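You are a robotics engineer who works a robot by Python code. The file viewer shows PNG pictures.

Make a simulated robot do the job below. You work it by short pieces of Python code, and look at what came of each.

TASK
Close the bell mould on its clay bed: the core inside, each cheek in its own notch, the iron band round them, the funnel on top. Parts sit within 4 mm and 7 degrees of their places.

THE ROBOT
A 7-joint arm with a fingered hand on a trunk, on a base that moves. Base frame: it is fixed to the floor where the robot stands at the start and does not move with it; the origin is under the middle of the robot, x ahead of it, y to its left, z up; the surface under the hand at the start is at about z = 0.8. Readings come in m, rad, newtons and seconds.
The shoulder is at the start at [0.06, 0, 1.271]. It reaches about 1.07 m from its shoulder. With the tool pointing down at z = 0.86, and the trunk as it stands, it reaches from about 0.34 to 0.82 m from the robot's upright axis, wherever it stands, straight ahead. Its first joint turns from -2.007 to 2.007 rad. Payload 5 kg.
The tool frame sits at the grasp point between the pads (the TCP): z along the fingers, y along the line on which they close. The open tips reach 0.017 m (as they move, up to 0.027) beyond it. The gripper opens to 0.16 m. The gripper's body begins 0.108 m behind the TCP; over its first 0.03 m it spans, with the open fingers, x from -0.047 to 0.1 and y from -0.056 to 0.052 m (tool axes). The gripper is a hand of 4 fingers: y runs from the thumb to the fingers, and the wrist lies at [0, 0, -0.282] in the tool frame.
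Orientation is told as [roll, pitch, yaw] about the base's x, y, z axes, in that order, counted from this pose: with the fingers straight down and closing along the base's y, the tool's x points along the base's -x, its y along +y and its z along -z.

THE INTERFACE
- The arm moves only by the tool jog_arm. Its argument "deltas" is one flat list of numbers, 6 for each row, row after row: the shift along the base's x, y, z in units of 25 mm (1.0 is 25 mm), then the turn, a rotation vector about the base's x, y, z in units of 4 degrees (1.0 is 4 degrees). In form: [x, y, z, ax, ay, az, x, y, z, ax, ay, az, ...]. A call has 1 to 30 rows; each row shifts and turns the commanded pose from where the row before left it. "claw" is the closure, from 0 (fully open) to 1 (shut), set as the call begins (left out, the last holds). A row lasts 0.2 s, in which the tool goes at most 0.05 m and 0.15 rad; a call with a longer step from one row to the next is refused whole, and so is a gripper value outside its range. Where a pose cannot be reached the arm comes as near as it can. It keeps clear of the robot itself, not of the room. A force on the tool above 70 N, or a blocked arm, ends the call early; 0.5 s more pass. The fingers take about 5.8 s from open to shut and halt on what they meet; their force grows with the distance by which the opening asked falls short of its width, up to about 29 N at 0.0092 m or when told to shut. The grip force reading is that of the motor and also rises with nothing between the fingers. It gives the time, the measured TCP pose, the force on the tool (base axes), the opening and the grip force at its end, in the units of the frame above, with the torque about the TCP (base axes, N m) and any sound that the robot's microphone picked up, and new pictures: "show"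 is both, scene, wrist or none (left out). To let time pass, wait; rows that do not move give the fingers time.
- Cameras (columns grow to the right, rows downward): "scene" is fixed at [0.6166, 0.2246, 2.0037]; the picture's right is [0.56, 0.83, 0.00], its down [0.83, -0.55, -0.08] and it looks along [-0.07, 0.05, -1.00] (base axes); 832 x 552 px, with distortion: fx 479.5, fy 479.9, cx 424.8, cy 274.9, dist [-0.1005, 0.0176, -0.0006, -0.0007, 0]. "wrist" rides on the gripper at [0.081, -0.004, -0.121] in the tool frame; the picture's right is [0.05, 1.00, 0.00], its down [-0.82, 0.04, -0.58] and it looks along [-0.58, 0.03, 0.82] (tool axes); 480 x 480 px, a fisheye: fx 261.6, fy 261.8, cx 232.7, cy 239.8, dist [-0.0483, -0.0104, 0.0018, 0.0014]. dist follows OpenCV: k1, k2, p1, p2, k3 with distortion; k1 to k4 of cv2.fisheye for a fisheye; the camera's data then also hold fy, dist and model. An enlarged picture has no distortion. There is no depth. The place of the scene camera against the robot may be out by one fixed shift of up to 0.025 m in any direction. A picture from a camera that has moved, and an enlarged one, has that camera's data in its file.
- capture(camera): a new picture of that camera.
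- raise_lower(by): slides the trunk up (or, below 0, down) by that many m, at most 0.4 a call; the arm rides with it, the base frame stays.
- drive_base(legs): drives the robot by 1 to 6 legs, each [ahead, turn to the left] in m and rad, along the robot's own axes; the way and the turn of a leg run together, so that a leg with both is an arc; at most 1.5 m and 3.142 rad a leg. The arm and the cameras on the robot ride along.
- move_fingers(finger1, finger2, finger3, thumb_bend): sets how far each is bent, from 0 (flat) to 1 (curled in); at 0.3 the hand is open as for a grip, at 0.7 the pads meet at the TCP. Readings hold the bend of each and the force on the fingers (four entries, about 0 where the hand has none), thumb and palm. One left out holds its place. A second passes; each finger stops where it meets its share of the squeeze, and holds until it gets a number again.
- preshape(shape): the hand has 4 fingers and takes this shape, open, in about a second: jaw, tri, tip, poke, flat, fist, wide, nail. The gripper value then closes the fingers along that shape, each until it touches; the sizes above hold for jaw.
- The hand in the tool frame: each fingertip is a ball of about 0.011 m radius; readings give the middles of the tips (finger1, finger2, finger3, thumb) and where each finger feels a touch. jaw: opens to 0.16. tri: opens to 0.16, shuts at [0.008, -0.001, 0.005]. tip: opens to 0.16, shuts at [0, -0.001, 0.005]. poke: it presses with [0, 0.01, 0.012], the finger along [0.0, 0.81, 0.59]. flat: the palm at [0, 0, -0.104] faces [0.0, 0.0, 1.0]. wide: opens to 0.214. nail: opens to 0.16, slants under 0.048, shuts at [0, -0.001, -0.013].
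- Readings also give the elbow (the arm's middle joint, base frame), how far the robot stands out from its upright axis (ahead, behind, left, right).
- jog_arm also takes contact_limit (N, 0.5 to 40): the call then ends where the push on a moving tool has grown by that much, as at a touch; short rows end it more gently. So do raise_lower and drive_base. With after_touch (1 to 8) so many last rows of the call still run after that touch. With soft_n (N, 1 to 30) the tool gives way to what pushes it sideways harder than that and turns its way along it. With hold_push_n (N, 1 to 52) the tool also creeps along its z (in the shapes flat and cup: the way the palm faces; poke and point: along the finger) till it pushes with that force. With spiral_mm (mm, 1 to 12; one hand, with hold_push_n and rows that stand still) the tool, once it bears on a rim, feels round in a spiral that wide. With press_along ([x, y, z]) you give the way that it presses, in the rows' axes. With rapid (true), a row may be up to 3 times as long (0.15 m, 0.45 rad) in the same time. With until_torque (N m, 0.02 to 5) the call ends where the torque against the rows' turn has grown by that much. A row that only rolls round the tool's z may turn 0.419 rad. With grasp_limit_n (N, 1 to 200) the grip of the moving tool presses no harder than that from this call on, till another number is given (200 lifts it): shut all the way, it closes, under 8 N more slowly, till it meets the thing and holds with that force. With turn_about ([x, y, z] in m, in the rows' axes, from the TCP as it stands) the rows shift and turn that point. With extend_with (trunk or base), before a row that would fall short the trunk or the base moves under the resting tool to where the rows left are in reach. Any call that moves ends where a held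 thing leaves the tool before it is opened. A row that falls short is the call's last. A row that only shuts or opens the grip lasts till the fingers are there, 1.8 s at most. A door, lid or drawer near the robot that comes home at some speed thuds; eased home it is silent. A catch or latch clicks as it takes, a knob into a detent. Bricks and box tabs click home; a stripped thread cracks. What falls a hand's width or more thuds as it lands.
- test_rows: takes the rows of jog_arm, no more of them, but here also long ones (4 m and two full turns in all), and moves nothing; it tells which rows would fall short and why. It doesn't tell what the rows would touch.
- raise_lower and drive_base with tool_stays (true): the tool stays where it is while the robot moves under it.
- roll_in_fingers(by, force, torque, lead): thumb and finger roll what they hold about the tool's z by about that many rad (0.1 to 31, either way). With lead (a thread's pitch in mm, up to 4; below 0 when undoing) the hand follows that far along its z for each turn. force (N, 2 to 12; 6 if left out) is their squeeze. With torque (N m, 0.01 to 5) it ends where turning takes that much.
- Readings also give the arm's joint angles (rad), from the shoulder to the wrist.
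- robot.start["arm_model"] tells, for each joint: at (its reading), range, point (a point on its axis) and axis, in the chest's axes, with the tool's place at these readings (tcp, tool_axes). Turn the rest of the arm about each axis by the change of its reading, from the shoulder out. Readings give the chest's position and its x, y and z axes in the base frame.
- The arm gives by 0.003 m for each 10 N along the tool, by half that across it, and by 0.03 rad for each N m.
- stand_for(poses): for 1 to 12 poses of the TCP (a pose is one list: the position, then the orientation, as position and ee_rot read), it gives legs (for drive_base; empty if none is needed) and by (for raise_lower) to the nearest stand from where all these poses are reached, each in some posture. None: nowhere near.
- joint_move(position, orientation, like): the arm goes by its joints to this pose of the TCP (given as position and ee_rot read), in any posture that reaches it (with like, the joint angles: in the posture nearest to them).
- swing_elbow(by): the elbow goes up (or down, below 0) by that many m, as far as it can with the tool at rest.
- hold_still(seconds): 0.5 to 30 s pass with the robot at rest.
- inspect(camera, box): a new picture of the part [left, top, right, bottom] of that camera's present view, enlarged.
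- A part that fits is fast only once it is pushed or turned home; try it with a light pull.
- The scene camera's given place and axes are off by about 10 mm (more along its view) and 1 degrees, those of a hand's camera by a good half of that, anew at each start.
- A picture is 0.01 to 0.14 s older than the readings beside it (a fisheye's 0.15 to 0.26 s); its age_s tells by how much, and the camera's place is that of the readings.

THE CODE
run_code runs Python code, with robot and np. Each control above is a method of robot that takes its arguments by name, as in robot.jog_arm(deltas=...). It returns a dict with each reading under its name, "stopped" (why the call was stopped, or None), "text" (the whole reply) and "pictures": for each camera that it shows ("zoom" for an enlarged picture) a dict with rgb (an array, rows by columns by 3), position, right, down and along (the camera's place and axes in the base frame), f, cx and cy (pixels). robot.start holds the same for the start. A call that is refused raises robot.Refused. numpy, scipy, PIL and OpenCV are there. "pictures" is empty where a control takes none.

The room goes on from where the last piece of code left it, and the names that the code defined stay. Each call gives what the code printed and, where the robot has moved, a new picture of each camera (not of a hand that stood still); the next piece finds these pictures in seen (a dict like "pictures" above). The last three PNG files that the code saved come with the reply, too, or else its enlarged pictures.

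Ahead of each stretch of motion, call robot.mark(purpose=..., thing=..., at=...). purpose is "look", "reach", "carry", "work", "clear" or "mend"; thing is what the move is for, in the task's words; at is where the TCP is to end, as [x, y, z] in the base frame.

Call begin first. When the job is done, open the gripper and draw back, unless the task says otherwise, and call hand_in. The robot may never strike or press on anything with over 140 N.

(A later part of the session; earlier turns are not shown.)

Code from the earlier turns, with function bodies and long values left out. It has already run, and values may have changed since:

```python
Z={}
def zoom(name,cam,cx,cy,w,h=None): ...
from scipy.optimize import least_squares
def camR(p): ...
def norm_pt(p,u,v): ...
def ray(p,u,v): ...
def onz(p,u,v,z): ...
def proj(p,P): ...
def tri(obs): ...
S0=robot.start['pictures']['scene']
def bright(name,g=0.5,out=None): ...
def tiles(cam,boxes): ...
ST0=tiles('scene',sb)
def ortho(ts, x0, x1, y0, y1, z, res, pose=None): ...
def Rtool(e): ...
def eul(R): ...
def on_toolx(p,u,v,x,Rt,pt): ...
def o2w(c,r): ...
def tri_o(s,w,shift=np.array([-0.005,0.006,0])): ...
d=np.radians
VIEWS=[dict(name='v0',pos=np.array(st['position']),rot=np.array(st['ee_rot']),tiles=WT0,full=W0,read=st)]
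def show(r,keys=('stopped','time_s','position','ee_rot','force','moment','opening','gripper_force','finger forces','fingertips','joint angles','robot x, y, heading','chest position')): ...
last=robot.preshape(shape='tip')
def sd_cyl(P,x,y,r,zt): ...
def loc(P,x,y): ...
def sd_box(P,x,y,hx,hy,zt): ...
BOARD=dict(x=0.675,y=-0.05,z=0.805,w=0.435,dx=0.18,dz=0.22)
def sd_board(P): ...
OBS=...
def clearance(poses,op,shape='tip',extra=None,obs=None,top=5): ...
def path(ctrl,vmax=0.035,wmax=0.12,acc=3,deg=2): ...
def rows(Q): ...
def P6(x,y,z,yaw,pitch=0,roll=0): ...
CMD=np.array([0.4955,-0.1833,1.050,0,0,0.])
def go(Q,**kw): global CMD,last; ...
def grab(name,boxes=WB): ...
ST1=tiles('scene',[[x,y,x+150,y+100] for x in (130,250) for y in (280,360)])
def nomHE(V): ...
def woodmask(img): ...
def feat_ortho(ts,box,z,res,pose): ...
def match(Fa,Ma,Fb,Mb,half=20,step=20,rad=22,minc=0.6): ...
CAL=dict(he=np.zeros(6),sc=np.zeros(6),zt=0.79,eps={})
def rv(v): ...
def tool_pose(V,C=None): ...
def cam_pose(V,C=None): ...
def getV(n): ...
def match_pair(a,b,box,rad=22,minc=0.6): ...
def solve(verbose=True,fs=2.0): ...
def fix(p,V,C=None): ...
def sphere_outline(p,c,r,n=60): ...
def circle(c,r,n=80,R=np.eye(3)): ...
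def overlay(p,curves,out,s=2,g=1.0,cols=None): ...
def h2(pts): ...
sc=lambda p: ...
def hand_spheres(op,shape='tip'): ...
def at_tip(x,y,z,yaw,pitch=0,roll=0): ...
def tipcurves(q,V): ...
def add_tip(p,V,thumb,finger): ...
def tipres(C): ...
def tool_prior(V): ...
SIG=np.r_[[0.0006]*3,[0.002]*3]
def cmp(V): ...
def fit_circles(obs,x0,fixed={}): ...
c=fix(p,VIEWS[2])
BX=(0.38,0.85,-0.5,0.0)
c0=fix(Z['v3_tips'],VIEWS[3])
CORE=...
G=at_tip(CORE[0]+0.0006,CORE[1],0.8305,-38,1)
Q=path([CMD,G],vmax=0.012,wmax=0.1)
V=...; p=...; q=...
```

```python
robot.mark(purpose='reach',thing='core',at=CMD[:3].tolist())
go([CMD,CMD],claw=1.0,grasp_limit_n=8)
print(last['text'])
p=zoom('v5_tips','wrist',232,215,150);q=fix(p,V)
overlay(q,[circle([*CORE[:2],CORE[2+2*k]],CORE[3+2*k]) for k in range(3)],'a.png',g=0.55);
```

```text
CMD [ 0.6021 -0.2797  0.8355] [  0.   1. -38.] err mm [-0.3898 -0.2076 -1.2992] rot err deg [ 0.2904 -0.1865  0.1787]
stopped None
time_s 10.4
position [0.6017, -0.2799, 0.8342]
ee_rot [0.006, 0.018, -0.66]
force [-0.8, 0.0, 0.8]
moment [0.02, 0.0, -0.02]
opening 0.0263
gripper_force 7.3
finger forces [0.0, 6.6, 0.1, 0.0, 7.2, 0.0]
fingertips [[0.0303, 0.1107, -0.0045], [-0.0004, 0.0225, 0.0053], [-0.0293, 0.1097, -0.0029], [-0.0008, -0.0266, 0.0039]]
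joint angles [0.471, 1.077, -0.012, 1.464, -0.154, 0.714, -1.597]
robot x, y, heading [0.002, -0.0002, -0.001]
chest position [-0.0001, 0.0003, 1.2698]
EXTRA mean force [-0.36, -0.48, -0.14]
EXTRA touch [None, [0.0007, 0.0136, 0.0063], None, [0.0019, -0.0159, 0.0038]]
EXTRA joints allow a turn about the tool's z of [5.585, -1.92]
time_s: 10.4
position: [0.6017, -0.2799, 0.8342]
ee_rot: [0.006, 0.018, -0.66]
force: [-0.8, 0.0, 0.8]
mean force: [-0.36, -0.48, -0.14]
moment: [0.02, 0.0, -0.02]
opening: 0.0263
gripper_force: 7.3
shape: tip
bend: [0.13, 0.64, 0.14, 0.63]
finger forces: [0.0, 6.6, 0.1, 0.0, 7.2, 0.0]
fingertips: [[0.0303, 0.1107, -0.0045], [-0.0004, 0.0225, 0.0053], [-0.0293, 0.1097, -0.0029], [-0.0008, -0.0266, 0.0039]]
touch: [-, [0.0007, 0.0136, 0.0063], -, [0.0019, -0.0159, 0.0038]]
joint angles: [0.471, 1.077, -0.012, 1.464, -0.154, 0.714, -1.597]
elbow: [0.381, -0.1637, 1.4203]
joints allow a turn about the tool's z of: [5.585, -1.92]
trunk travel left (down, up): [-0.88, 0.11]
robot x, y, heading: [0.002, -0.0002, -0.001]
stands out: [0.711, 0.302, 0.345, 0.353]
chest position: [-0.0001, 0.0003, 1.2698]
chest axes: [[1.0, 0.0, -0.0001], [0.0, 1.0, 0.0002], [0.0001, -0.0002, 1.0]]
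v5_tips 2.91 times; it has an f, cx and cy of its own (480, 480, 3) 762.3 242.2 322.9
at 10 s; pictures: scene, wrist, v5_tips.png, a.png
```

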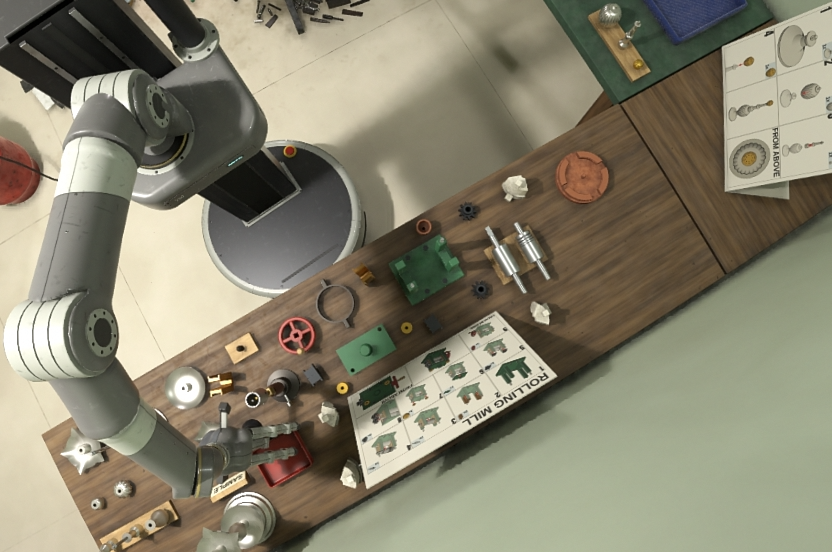

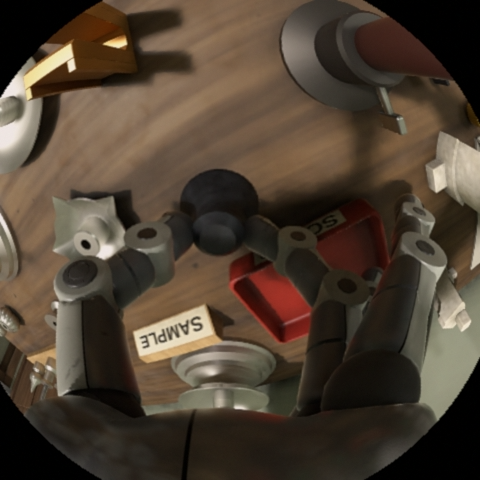

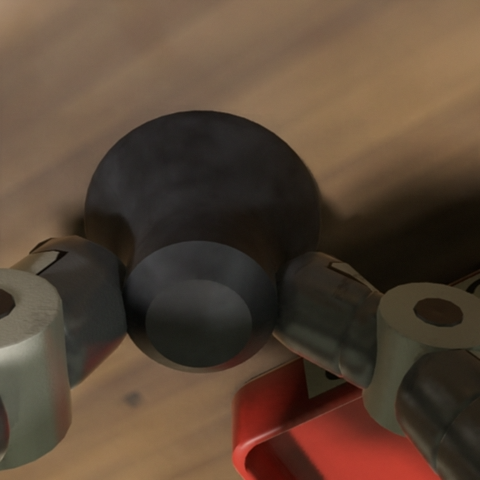

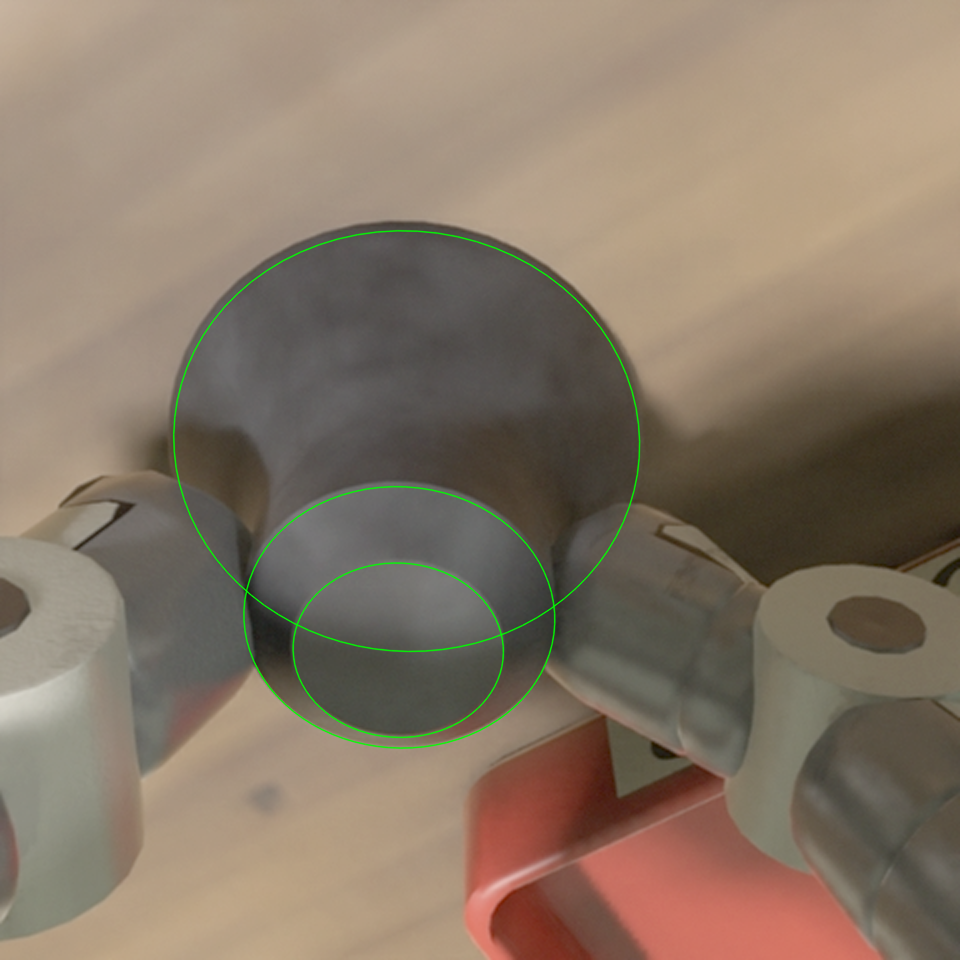

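```python
robot.mark(purpose='carry',thing='core',at=[0.555,0.755,0.86])
Q=path([CMD,CMD+[0,0,0.10,0,0,0],P6(0.595,-0.272,1.07,-38,1),P6(0.60,-0.24,1.115,-38,1)],vmax=0.035,acc=4)
print(clearance(Q,0.03,extra=[[0,0,0.02,0.03]]))
go(Q)
V=grab('v6');V['sig']=SIG
BX=(0.28,0.95,-0.8,0.5)
match_pair('v6','scene',BX,8);match_pair('v6','v1',BX,8);solve();cmp(V)
p=zoom('v6_tips','wrist',232,215,150)
s0=sc(S0)
bl=onz(s0,347,397,0.805);br=onz(s0,498,311,0.805);print(bl,br,np.degrees(np.arctan2(*(br-bl)[:2])))
e=(br-bl)/np.linalg.norm(br-bl);o,dd=ray(s0,366,488);tl=o+dd*((bl-o)@e)/(dd@e);print('board top left',tl)
print('bed',onz(sc(Z['bed']),418,278,0.82))
for n,uv in [('chA',(460,237)),('chB',(470,280)),('chC',(383,330)),('chD',(407,338))]: print(n,onz(sc(Z[n]),*uv,0.878))
print('band',onz(sc(Z['band']),409,282,0.815),'funnel',onz(sc(Z['funnel']),414,277,0.83))
for uv in [(42,435),(620,104),(724,274),(290,552)]: print(uv,onz(s0,*uv,0.8))
print(robot.stand_for(poses=[[0.82,-0.12,0.875,0,0,d(86)],[0.555,0.785,0.89,0,0,d(-94)]])['text'])
```

```text
[('tray', (0.011, 0, [0.0, 0.0, 0.02])), ('torch', (0.0373, 3, [0.089, -0.001, -0.132])), ('cup', (0.0584, 0, [0.03, 0.093, -0.037])), ('sample', (0.0683, 0, [0.0, 0.0, -0.282])), ('orange2', (0.0738, 0, [0.0, -0.063, -0.053]))]
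CMD [ 0.6   -0.24   1.115] [  0.   1. -38.] err mm [-0.4  1.  -0.8] rot err deg [ 0.1748 -0.2417  0.18  ]
stopped None
time_s 13.1
position [0.5996, -0.239, 1.1142]
ee_rot [0.005, 0.016, -0.66]
force [-0.4, -0.3, -2.9]
moment [0.01, 0.0, 0.0]
opening 0.0263
gripper_force 7.6
finger forces [0.0, 6.8, 0.0, 0.0, 6.8, 0.0]
fingertips [[0.0305, 0.0948, 0.0044], [-0.0004, 0.0225, 0.0053], [-0.0293, 0.0971, 0.0034], [-0.0008, -0.0266, 0.0039]]
joint angles [0.387, 0.569, -0.047, 1.573, -0.288, 1.192, -1.684]
robot x, y, heading [0.002, -0.0002, -0.001]
chest position [-0.0001, 0.0005, 1.2701]
EXTRA touch [None, [0.0016, 0.0133, 0.0052], None, [0.0026, -0.0158, 0.0036]]
EXTRA joints allow a turn about the tool's z of [6.283, -1.571]
v6 scene 240 median shift [ 1.2563 -2.077 ]
v6 v1 158 median shift [ 1.1985 -1.9581]
he [  3.1669   5.3097  -3.3374 -16.2176   8.181   -2.1674] +- [0.6311 0.4568 1.1065 1.0384 0.9525 3.1877]
sc [ -7.915  -11.4165  -8.8833  17.6085   3.1779  -7.599 ] +- [2.1199 1.4699 2.4199 0.8855 1.0803 3.2166]
zt 0.7994532386281719 0.0012663094535144792
v0 [-0.85  0.64  0.72  1.48 -0.31 -1.14]
v1 [ 0.64  0.34  0.63 -0.38  0.65  4.99]
v2 [ 0.33  0.72  0.69 -0.62  0.64 -1.71]
v3 [-0.94 -0.05  0.67  0.24  0.17  0.12]
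v4 [ 0.51  0.48 -1.11  2.25  1.95 -1.65]
v6 [ 0.32 -2.11 -1.59 -0.15 -3.08  0.03]
{('v0', 'scene'): (356, 0.62), ('v1', 'scene'): (202, 0.52), ('v0', 'v1'): (143, 0.56), ('v2', 'scene'): (67, 0.48), ('v2', 'v1'): (63, 0.54), ('v2', 'v0'): (65, 0.51), ('v3', 'scene'): (33, 0.58), ('v3', 'v1'): (33, 0.47), ('v3', 'v0'): (27, 0.54), ('v4', 'scene'): (35, 0.92), ('v4', 'v1'): (34, 0.53), ('v6', 'scene'): (240, 0.58), ('v6', 'v1'): (158, 0.56)}
v6 read [-0.69  2.62  1.1 ] [2.1 2.2 1.3]
v6 camd [0.03 2.09 1.77] [-0.7  0.6  0.4]
v6 cmd [-0.29  1.62  1.9 ] [-1.   6.4 -1.8]
v6_tips 2.91 times; it has an f, cx and cy of its own (480, 480, 3) 762.3 242.2 322.9
[ 0.6638 -0.0364  0.805 ] [0.6991 0.3904 0.805 ] 4.737757469297549
board top left [ 0.816  -0.049   1.0629]
bed [0.5416 0.7675 0.82  ]
chA [0.4714 0.5983 0.878 ]
chB [0.7615 0.4702 0.878 ]
chC [ 0.6727 -0.0907  0.878 ]
chD [ 0.8201 -0.1202  0.878 ]
band [0.4573 0.0665 0.815 ] funnel [0.4239 0.3539 0.83  ]
(42, 435) [ 0.3111 -0.7611  0.8   ]
(620, 104) [0.4355 0.9848 0.8   ]
(724, 274) [0.9624 0.9437 0.8   ]
(290, 552) [ 0.9022 -0.3687  0.8   ]
legs: [[0.0, 0.644], [0.375, 0.0], [0.0, -0.644]]
by: 0.0
at 13 s; pictures: scene, wrist, v6_tips.png
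```

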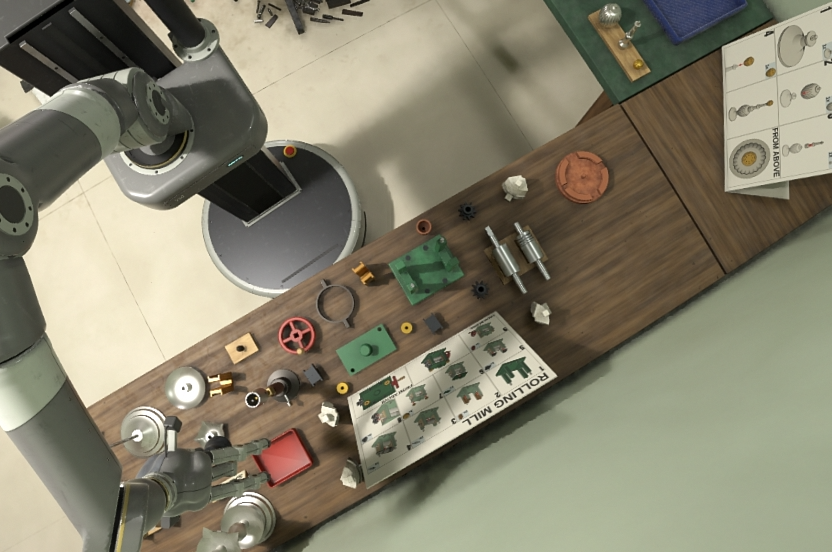

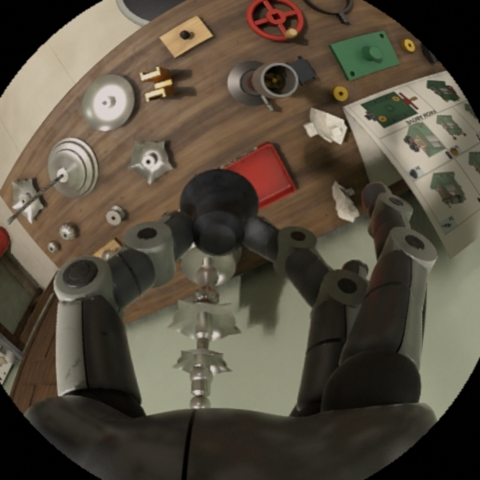

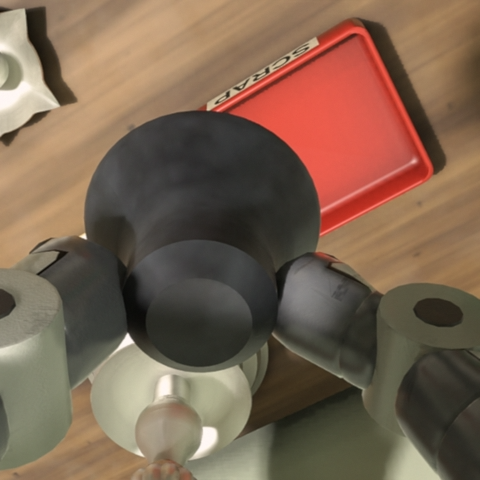

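```python
p=zoom('v6_board','wrist',400,170,130);p=zoom('v6_board2','wrist',445,240,60);p=zoom('v6_CD','wrist',335,162,125)
def rel(x,y,z,yaw,h,L):
    b=np.array([np.cos(h),np.sin(h)])*L;v=rv([0,0,-h])@np.r_[np.array([x,y])-b,z];return P6(*v,yaw-np.degrees(h))
h,L=d(47.5),0.195
for n,t in dict(band=(0.457,0.0665,0.815,-4),funnel=(0.424,0.354,0.83,-4),D=(0.82,-0.12,0.88,-274),Dup=(0.80,-0.13,1.0,-274),C=(0.673,-0.09,0.88,-274),bedfar=(0.545,0.795,0.90,-94),bedup=(0.545,0.795,1.02,-94),B=(0.76,0.47,0.88,-94)).items():
    T=rel(*t,h,L);Q=np.linspace(CMD,T,12)
    print(n,T[:3],robot.test_rows(deltas=rows(Q))['text'].split('fingertips')[0])
```

```text
v6_board 1.43 times; it has an f, cx and cy of its own (480, 480, 3) 372.8 -155.4 427.6
v6_board2 2.91 times; it has an f, cx and cy of its own (480, 480, 3) 761.6 -663.6 238.8
v6_CD 2.50 times; it has an f, cx and cy of its own (480, 480, 3) 654.2 -99.6 507.8
band [ 0.1628 -0.292   0.815 ] every row is in reach

funnel [ 0.3524 -0.0734  0.83  ] every row is in reach

D [ 0.2705 -0.6856  0.88  ] every row is in reach

Dup [ 0.2496 -0.6776  1.    ] every row is in reach

C [ 0.1933 -0.557   0.88  ] every row is in reach

bedfar [0.7593 0.1353 0.9   ] every row is in reach

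bedup [0.7593 0.1353 1.02  ] every row is in reach

B [ 0.665  -0.2428  0.88  ] every row is in reach
at 13 s; pictures: scene, wrist, v6_board.png, v6_board2.png, v6_CD.png
```

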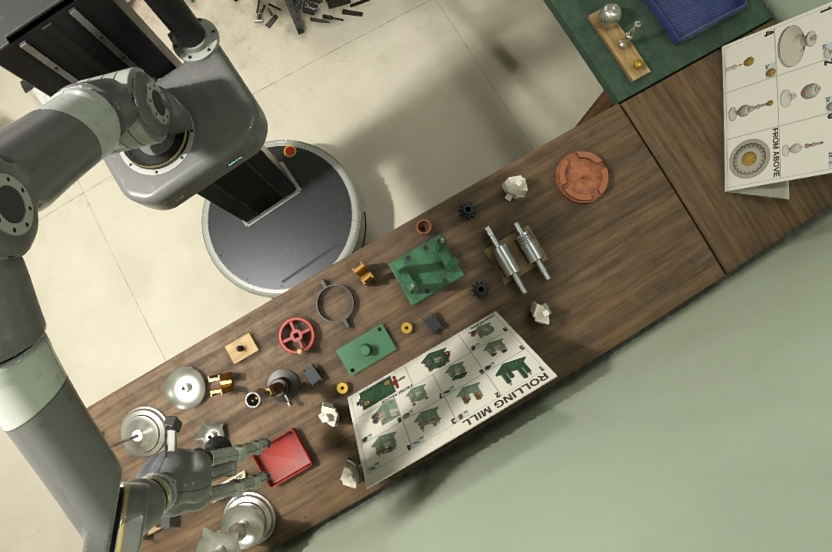

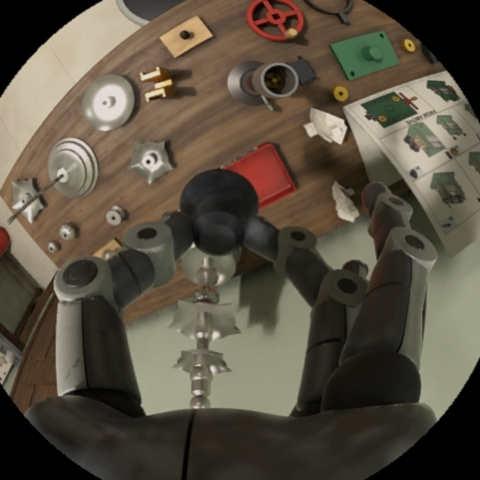

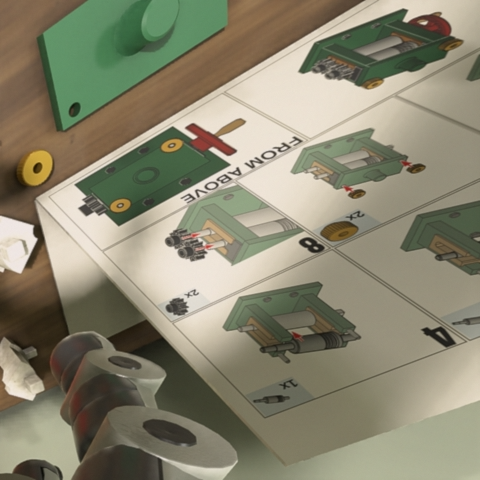

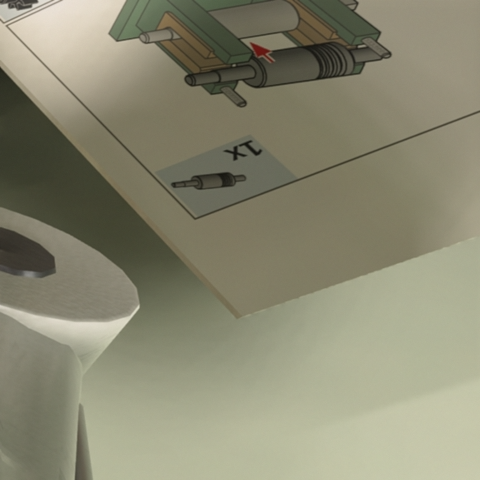

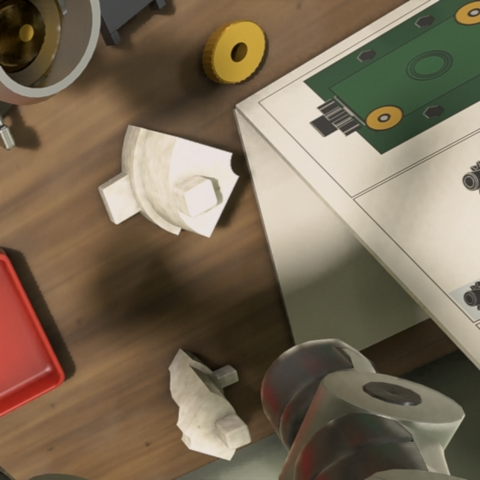

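```python
V6=getV('v6')
tl,e1=tri([(fix(Z['v6_board2'],V6),241,317),(sc(Z['chD']),591,441)]);print('top left',tl,e1)
bl,e1=tri([(fix(Z['v6_CD'],V6),237,105),(sc(Z['chC']),643,88)]);print('bottom left',bl,e1)
print('wedge back',onz(fix(Z['w_ch'],VIEWS[0]),271,348,0.8))
TA=d(-4.2)
BOARD.update(x=bl[0],y=bl[1],z=bl[2],w=0.43,dx=tl[0]-bl[0]+0.005,dz=tl[2]-bl[2])
OBS['sample']=lambda P:np.minimum(sd_cyl(P,0.782,-0.41,0.07,1.15),sd_cyl(P,0.782,-0.41,0.04,1.3))
OBS['wall']=lambda P:-loc(P,0.89,-0.13)[0]
sweep=[]
for a_ in np.linspace(0,h,10): sweep.append(np.r_[rv([0,0,a_])@CMD[:3],CMD[3:]+[0,0,a_]])
for l in np.linspace(0,L,6): sweep.append(sweep[9]+np.r_[l*np.cos(h),l*np.sin(h),0,0,0,0])
cl=clearance(sweep,0.03,extra=[[0,0,0.02,0.03]]);print(cl)
if cl[0][1][0]>0.025:
    robot.mark(purpose='carry',thing='core',at=[0.542,0.767,0.86])
    last=robot.drive_base(legs=[[0,float(h)],[L,0]]);print(last['text'])
```

```text
top left [ 0.8162 -0.0473  1.0668] [6.035018648167477e-05, 6.035018648172136e-05]
bottom left [ 0.6656 -0.0358  0.8059] [3.257884155287979e-05, 3.257884155309001e-05]
wedge back [ 0.8617 -0.0488  0.8   ]
[('torch', (0.0555, 1, [0.0, 0.0, 0.02])), ('board', (0.1095, 15, [0.0, 0.0, 0.02])), ('sample', (0.1267, 0, [-0.058, 0.0, -0.152])), ('wall', (0.1313, 15, [0.0, 0.0, -0.282])), ('mill', (0.145, 9, [0.0, 0.0, 0.02]))]
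time_s: 17.1
position: [0.7132, 0.4326, 1.1146]
ee_rot: [-0.002, 0.017, 0.177]
force: [0.5, 0.3, -3.2]
moment: [-0.03, 0.04, -0.03]
opening: 0.0263
gripper_force: 8.2
shape: tip
bend: [0.27, 0.64, 0.24, 0.63]
finger forces: [0.1, 6.7, 0.0, 0.1, 6.8, 0.0]
fingertips: [[0.0305, 0.0948, 0.0044], [-0.0004, 0.0225, 0.0053], [-0.0293, 0.0971, 0.0034], [0.0003, -0.0259, 0.0047]]
touch: [-, [0.0012, 0.0139, 0.0058], -, [0.0023, -0.0158, 0.0044]]
joint angles: [0.384, 0.572, -0.049, 1.569, -0.295, 1.197, -1.681]
elbow: [0.392, 0.295, 1.5772]
trunk travel left (down, up): [-0.88, 0.11]
robot x, y, heading: [0.1317, 0.1474, 0.836]
stands out: [0.7, 0.302, 0.345, 0.345]
chest position: [0.1322, 0.1467, 1.2711]
chest axes: [[0.6692, 0.7431, -0.0009], [-0.7431, 0.6692, 0.0001], [0.0007, 0.0006, 1.0]]
at 17 s; pictures: scene, wrist
```

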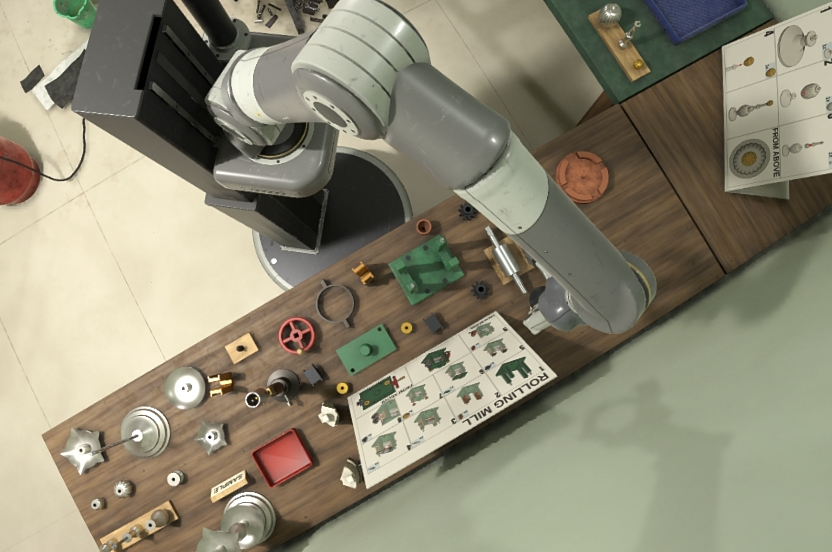

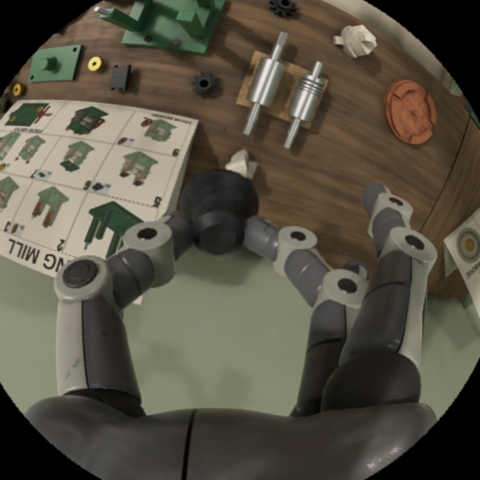

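```python
CMD=np.r_[last['position'],0,d(1),d(-38)+0.838]
V=grab('v7',[[x,y,x+120,y+120] for x in (60,170,270,340) for y in (10,110)]);V.pop('cmd');V['sig']=np.r_[0.003,0.003,0.001,0.003,0.003,0.006]
STALL=ST0+ST1
BX=(0.36,0.98,0.0,1.0)
for rad in (15,5):
    match_pair('v7','scene',BX,rad);solve(rad==5)
cmp(V)
zoom('v7_bed','wrist',411,112,80);zoom('v7_A','wrist',355,42,56);zoom('v7_B','wrist',240,168,50)
for n in ('v7_bed','v7_A','v7_B'): bright(n,1.0)
```

```text
v7 scene 388 median shift [-0.7823  4.9564]
v7 scene 421 median shift [-0.0009  0.0378]
he [  2.9503   5.3686  -3.0082 -16.0876   8.1139  -1.1169] +- [0.6164 0.4311 1.0884 0.9577 0.9176 2.6221]
sc [ -7.0034 -11.2233 -12.1188  16.4549   3.6594  -8.5721] +- [1.8443 1.3617 2.0988 0.807  1.0489 2.5929]
zt 0.7995850359208891 0.001247977801270569
v0 [-0.61  0.6   0.37  1.34  0.03 -1.2 ]
v1 [ 0.61  0.37  0.4  -0.22  0.59  4.96]
v2 [ 0.38  0.67  0.7  -0.43  0.51 -1.78]
v3 [-1.03 -0.06  0.75  0.22  0.18  0.13]
v4 [ 0.39  0.48 -1.02  2.23  2.03 -1.63]
v6 [ 0.32 -2.08 -2.11 -0.34 -2.83  0.09]
v7 [-1.31  0.95  2.55  0.5  -1.24 -1.69]
{('v0', 'scene'): (356, 0.64), ('v1', 'scene'): (202, 0.53), ('v0', 'v1'): (143, 0.55), ('v2', 'scene'): (67, 0.5), ('v2', 'v1'): (63, 0.55), ('v2', 'v0'): (65, 0.52), ('v3', 'scene'): (33, 0.6), ('v3', 'v1'): (33, 0.49), ('v3', 'v0'): (27, 0.53), ('v4', 'scene'): (35, 0.9), ('v4', 'v1'): (34, 0.53), ('v6', 'scene'): (240, 0.58), ('v6', 'v1'): (158, 0.56), ('v7', 'scene'): (421, 0.5)}
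v7 read [ 1.66 -0.01 -1.87] [-0.3  1.9  1.9]
v7 camd [ 0.96 -1.89 -3.24] [-0.7  0.6  1.5]
v7_bed 1.05 times; it has an f, cx and cy of its own (480, 480, 3) 275.0 -109.9 589.5
v7_A 2.16 times; it has an f, cx and cy of its own (480, 480, 3) 564.8 -210.2 954.7
v7_B 6.84 times; it has an f, cx and cy of its own (480, 480, 3) 1790.6 186.1 754.1
at 17 s; pictures: v7_bed_b.png, v7_A_b.png, v7_B_b.png
```

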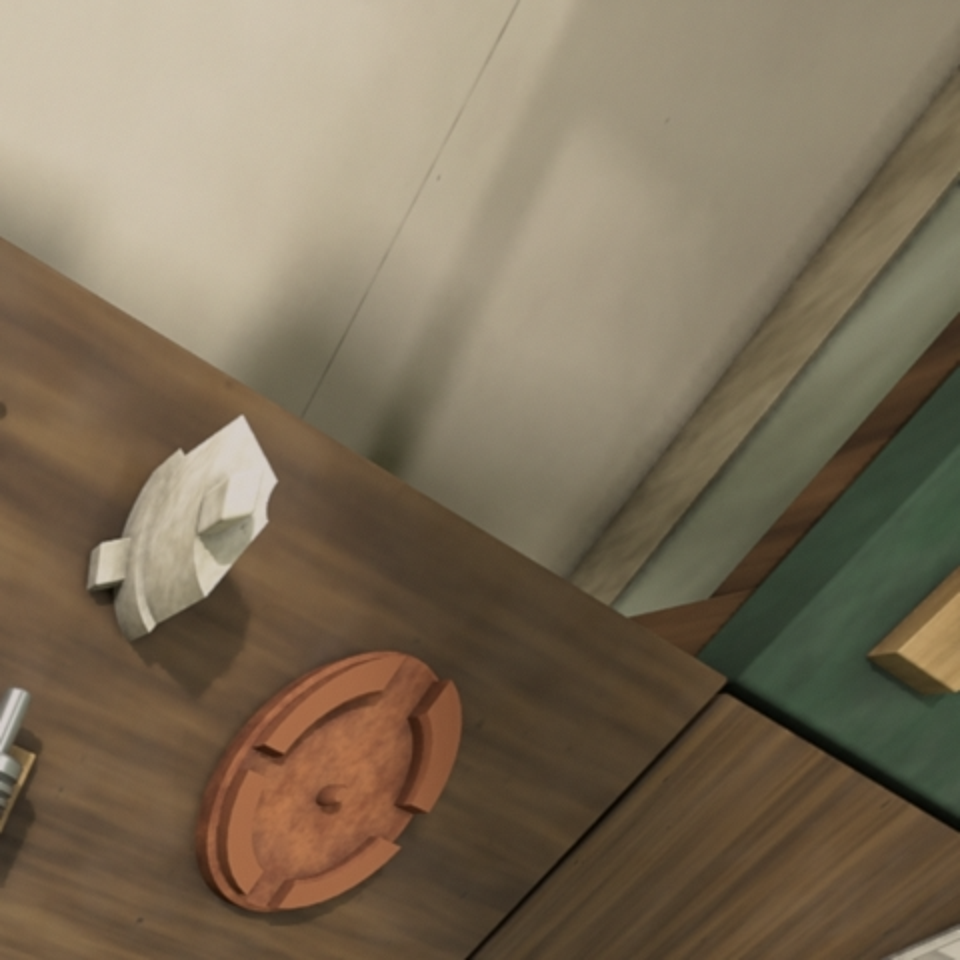

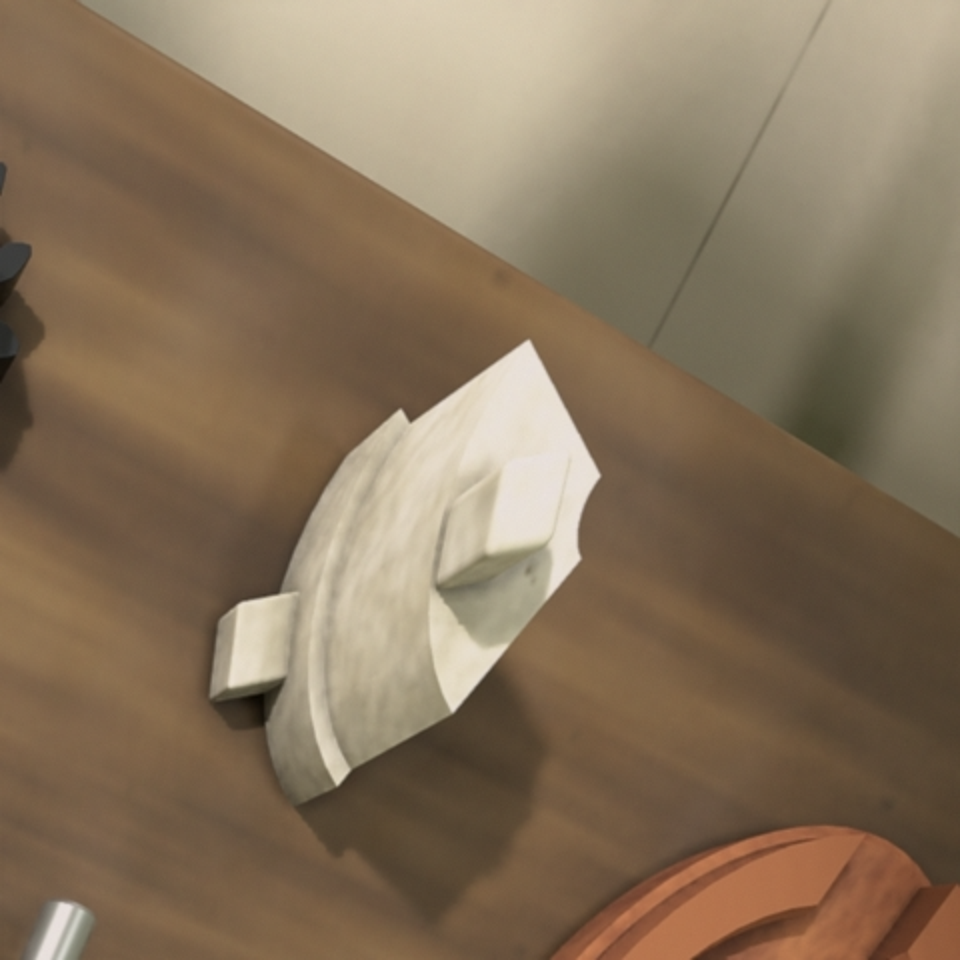

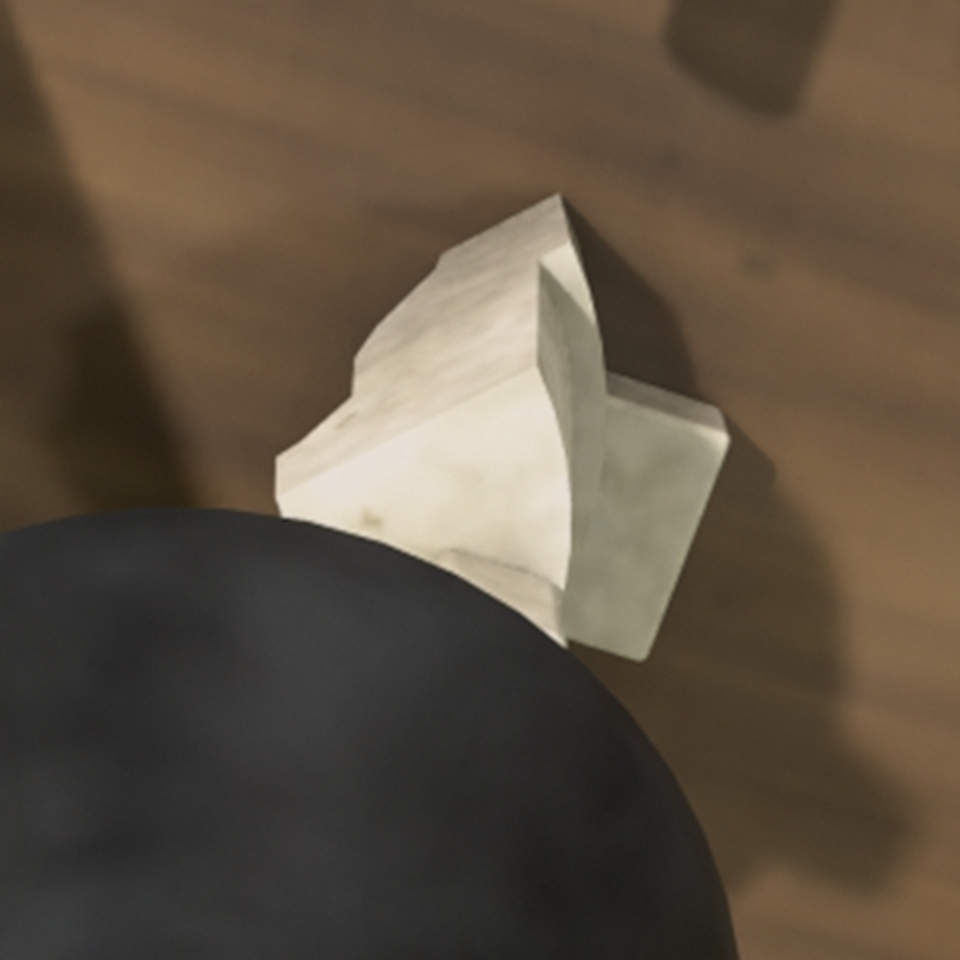

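```python
CH=dict(ri=0.008,Rt=0.04,H=0.06,Rb=0.042,Rf=0.047,hf=0.02,Rf0=0.047,Ri0=0.031,g=0.0005,rt=0.06,ht=0.008,k0=0.022,k1=0.036,kw=0.007,Hk=0.078)
def chpt(n,s,M,w):
    c=np.sqrt(0.5)
    def side(r,z): return np.array([c*r+c*M['g'],s*(c*r-c*M['g']),z])
    return {'ti':lambda:side(M['ri'],M['H']),'to':lambda:side(M['Rt'],M['H']),'bb':lambda:side(M['Rb'],M['hf']),'ft':lambda:side(M['Rf'],M['hf']),'fb':lambda:side(M['Rf0'],0),'bi':lambda:side(M['Ri0'],0),
     'tt':lambda:np.array([M['rt'],s*w/2,M['ht']]),'tb':lambda:np.array([M['rt'],s*w/2,0]),'ko':lambda:np.array([M['k1'],s*M['kw'],M['Hk']]),'ki':lambda:np.array([M['k0'],s*M['kw'],M['Hk']]),'kb':lambda:np.array([M['k1'],s*M['kw'],M['H']])}[n]()
V7=getV('v7')
def H2(L_): return [(n,s,*h2([(u,v)])[0]) for n,s,u,v in L_]
CHOBS=[('A',sc(Z['chA']),[('ti',1,533,180),('to',1,562,321),('ti',-1,484,147),('to',-1,342,172),('ft',-1,279,229),('ft',1,528,397),('fb',-1,262,260),('fb',1,510,423),('bb',-1,297,227),('bb',1,525,379),('tt',-1,294,405),('tt',1,352,447),('tb',-1,287,418),('tb',1,345,460),('ki',-1,452,193),('ki',1,504,227),('ko',1,465,284),('ko',-1,414,250),('kb',-1,401,268),('kb',1,449,301)]),
('A',fix(Z['v7_A'],V7),H2([('ti',1,581,558),('to',1,452,714),('bb',1,351,769),('ft',1,338,787),('fb',1,296,804),('ti',-1,601,475),('to',-1,529,339),('bb',-1,410,423),('ft',-1,401,408),('tt',1,226,687),('tb',1,209,699),('tt',-1,238,602),('ko',1,486,556),('ki',1,551,541),('ki',-1,571,453),('ko',-1,503,463),('kb',1,437,587)])),
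('B',sc(Z['chB']),[('ti',1,324,318),('to',1,365,168),('ti',-1,357,372),('to',-1,506,412),('ft',1,328,147),('fb',1,303,151),('bi',1,286,221),('tt',1,469,159),('tt',-1,541,281),('ko',1,483,235),('ko',-1,516,291),('ki',-1,458,326),('ki',1,424,268)]),
('B',fix(Z['v7_B'],V7),H2([('fb',1,559,193),('ft',1,571,243),('bb',1,539,260),('to',1,537,366),('ti',1,277,498),('bi',1,440,254),('tt',1,731,437),('tt',-1,645,662)])),
('C',sc(Z['chC']),[('ti',1,528,275),('to',1,488,426),('ti',-1,498,222),('to',-1,351,184),('tt',-1,305,292),('tt',1,358,385),('fb',-1,379,129),('ft',-1,359,146)]),
('C',fix(Z['v6_CD'],V6),[('to',1,209,237),('ti',-1,233,153),('ti',1,238,177),('tt',1,115,224)]),
('D',sc(Z['chD']),[('ti',1,298,343),('to',1,345,195),('ti',-1,324,398),('to',-1,467,443),('fb',1,398,82),('ft',1,383,110)]),
('D',fix(Z['v6_CD'],V6),[('fb',1,180,348),('tt',1,235,369),('tt',-1,239,380)])]
keys=[k for k in CH if k!='g'];CH['g']=0.0
x0=np.r_[[CH[k] for k in keys],0.46,0.625,d(-69),0.016,0.76,0.44,d(86),0.03,0.675,-0.06,d(-94),0.023,0.818,-0.15,d(82),0.009]
def fch(dx):
    x=x0+dx/1000;M=dict(zip(keys,x));M['g']=0;r=[]
    for n,p,L_ in CHOBS:
        X,Y,a,w=x[len(keys)+4*'ABCD'.index(n):][:4]
        P=np.array([chpt(k,s,M,w) for k,s,_,_ in L_])@rv([0,0,a]).T+[X,Y,CAL['zt']]
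        r.append(((proj(p,P)-np.array([l[2:] for l in L_]))*np.linalg.norm(P[0]-p['position'])/p['f']*1000).ravel())
    return np.concatenate(r)
s=least_squares(fch,np.zeros(len(x0)),loss='soft_l1',f_scale=0.5);x=x0+s.x/1000
CH.update(dict(zip(keys,x)));print('rms',np.sqrt(np.mean(s.fun**2)),{k:round(v*1000,1) for k,v in CH.items()})
CK={n:x[len(keys)+4*i:][:4] for i,n in enumerate('ABCD')}
for n in CK: print(n,CK[n],np.degrees(CK[n][2]))
pb=sc(Z['bed']);pw=fix(Z['v7_bed'],V7)
for nm,a_,b_ in [('pin top',(428,268),(337,791)),('+y notch out a',(578,148),(428,812)),('+y notch out b',(611,200),(400,847)),('-x notch out',(369,82),(450,680)),('-y notch in',(286,330),(284,752))]:
    print(nm,tri([(pb,*a_),(pw,*h2([b_])[0])]))
```

```text
rms 0.3686184729565259 {'ri': np.float64(8.8), 'Rt': np.float64(40.0), 'H': np.float64(60.4), 'Rb': np.float64(42.4), 'Rf': np.float64(46.4), 'hf': np.float64(22.2), 'Rf0': np.float64(46.2), 'Ri0': np.float64(30.6), 'g': 0.0, 'rt': np.float64(60.7), 'ht': np.float64(10.9), 'k0': np.float64(24.7), 'k1': np.float64(38.4), 'kw': np.float64(6.3), 'Hk': np.float64(77.5)}
A [ 0.4605  0.6259 -1.203   0.0154] -68.92637853568645
B [0.7591 0.437  1.4811 0.0298] 84.86301507703622
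C [ 0.6754 -0.059  -1.6339  0.0225] -93.615219522832
D [ 0.8163 -0.1521  1.4551  0.0096] 83.37025771170697
pin top (array([0.5407, 0.7686, 0.8198]), [0.0013118338605132332, 0.0013118338605132604])
+y notch out a (array([0.537 , 0.8296, 0.8252]), [0.0003876971174383569, 0.0003876971174385302])
+y notch out b (array([0.5568, 0.8286, 0.8246]), [0.00024537287811031335, 0.00024537287811050867])
-x notch out (array([0.482 , 0.7868, 0.8254]), [0.00024091573852916384, 0.00024091573852922323])
-y notch in (array([0.5326, 0.7163, 0.8264]), [0.0007122899645744473, 0.0007122899645744508])
at 17 s; pictures: none, as the robot has not moved
```

```python
def ck_obs(n):
    return lambda P:sd_cyl(P,*(CK[n][:2]+0.028*np.array([np.cos(CK[n][2]),np.sin(CK[n][2])])),0.034,0.878)
for n in CK: OBS['ch'+n]=ck_obs(n)
robot.mark(purpose='carry',thing='core',at=[0.541,0.768,0.848])
Q=path([CMD,P6(0.56,0.735,1.09,-12,1),P6(0.543,0.764,0.95,-20,1)],vmax=0.04,acc=4)
print(clearance(Q,0.03,extra=[[0,0,0.02,0.03]]))
go(Q)
V=grab('v8');V.pop('cmd');V['sig']=np.r_[0.001,0.001,0.001,0.003,0.003,0.003]
BX=(0.38,0.98,0.35,1.0)
for rad in (12,5):
    match_pair('v8','scene',BX,rad);match_pair('v8','v7',BX,rad);solve(rad==5)
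cmp(V)
zoom('v8_bed','wrist',222,165,150);bright('v8_bed',0.8)
```

```text
[('board', (0.1127, 0, [0.0, 0.0, 0.02])), ('chA', (0.1244, 14, [0.0, 0.0, 0.02])), ('wall', (0.1328, 0, [0.0, 0.0, -0.282])), ('rolls', (0.1671, 14, [0.0, 0.0, 0.02])), ('chB', (0.1857, 3, [0.0, 0.0, 0.02]))]
CMD [0.543 0.764 0.95 ] [  0.   1. -20.] err mm [-2.8 -4.2  0.5] rot err deg [-0.048  -0.1321  0.0611]
stopped None
time_s 20.5
position [0.5402, 0.7598, 0.9505]
ee_rot [0.0, 0.015, -0.348]
force [0.2, -0.5, -3.2]
moment [0.0, -0.01, 0.01]
opening 0.0263
gripper_force 7.9
finger forces [0.0, 6.7, 0.1, 0.1, 6.7, 0.0]
fingertips [[0.0305, 0.0948, 0.0044], [-0.0004, 0.0225, 0.0053], [-0.0293, 0.0971, 0.0034], [0.0003, -0.0259, 0.0047]]
joint angles [-0.197, 1.004, -0.077, 1.244, -0.182, 1.054, -0.574]
robot x, y, heading [0.1316, 0.1473, 0.836]
chest position [0.1316, 0.1451, 1.2713]
EXTRA touch [None, [0.0015, 0.0144, 0.0059], None, [0.0022, -0.016, 0.0042]]
EXTRA joints allow a turn about the tool's z of [4.538, -2.793]
v8 scene 301 median shift [-0.7503  5.1304]
v8 v7 218 median shift [-0.6336  4.8545]
v8 scene 303 median shift [0.0021 0.0383]
v8 v7 220 median shift [-0.0221 -0.0824]
he [  2.9449   5.2702  -2.9245 -15.9785   8.2032  -1.3888] +- [0.6022 0.4028 1.073  0.8674 0.869  1.251 ]
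sc [ -6.7091 -13.5175 -15.6197  16.8796   4.4192  -8.2463] +- [1.2559 1.0882 1.4232 0.6842 0.892  0.9851]
zt 0.8007283481279863 0.0011511952039772524
v0 [-0.25  0.43  0.12  1.54  0.09 -1.09]
v1 [ 0.49  0.44  0.28 -0.14  0.74  5.03]
v2 [ 0.34  0.6   1.03 -0.52  0.62 -1.68]
v3 [-1.09 -0.06  1.26  0.06 -0.04  0.2 ]
v4 [ 0.3   0.51 -0.49  2.12  1.99 -1.66]
v6 [ 0.31 -2.23 -2.63 -0.11 -2.68  0.18]
v7 [-1.95 -1.57  2.03  0.91 -0.94 -1.66]
v8 [-0.04  1.09 -0.78 -0.68 -0.26 -0.73]
{('v0', 'scene'): (356, 0.63), ('v1', 'scene'): (202, 0.53), ('v0', 'v1'): (143, 0.54), ('v2', 'scene'): (67, 0.49), ('v2', 'v1'): (63, 0.55), ('v2', 'v0'): (65, 0.52), ('v3', 'scene'): (33, 0.64), ('v3', 'v1'): (33, 0.5), ('v3', 'v0'): (27, 0.5), ('v4', 'scene'): (35, 0.94), ('v4', 'v1'): (34, 0.54), ('v6', 'scene'): (240, 0.6), ('v6', 'v1'): (158, 0.57), ('v7', 'scene'): (421, 0.49), ('v8', 'scene'): (303, 0.45), ('v8', 'v7'): (220, 0.4)}
v8 read [ 0.2  -1.19  1.02] [1.1 0.3 1. ]
v8 camd [-0.12 -0.98  0.54] [0.2 0.3 0.4]
v8_bed 2.63 times; it has an f, cx and cy of its own (480, 480, 3) 689.2 276.6 479.1
at 20 s; pictures: scene, wrist, v8_bed.png, v8_bed_b.png
```

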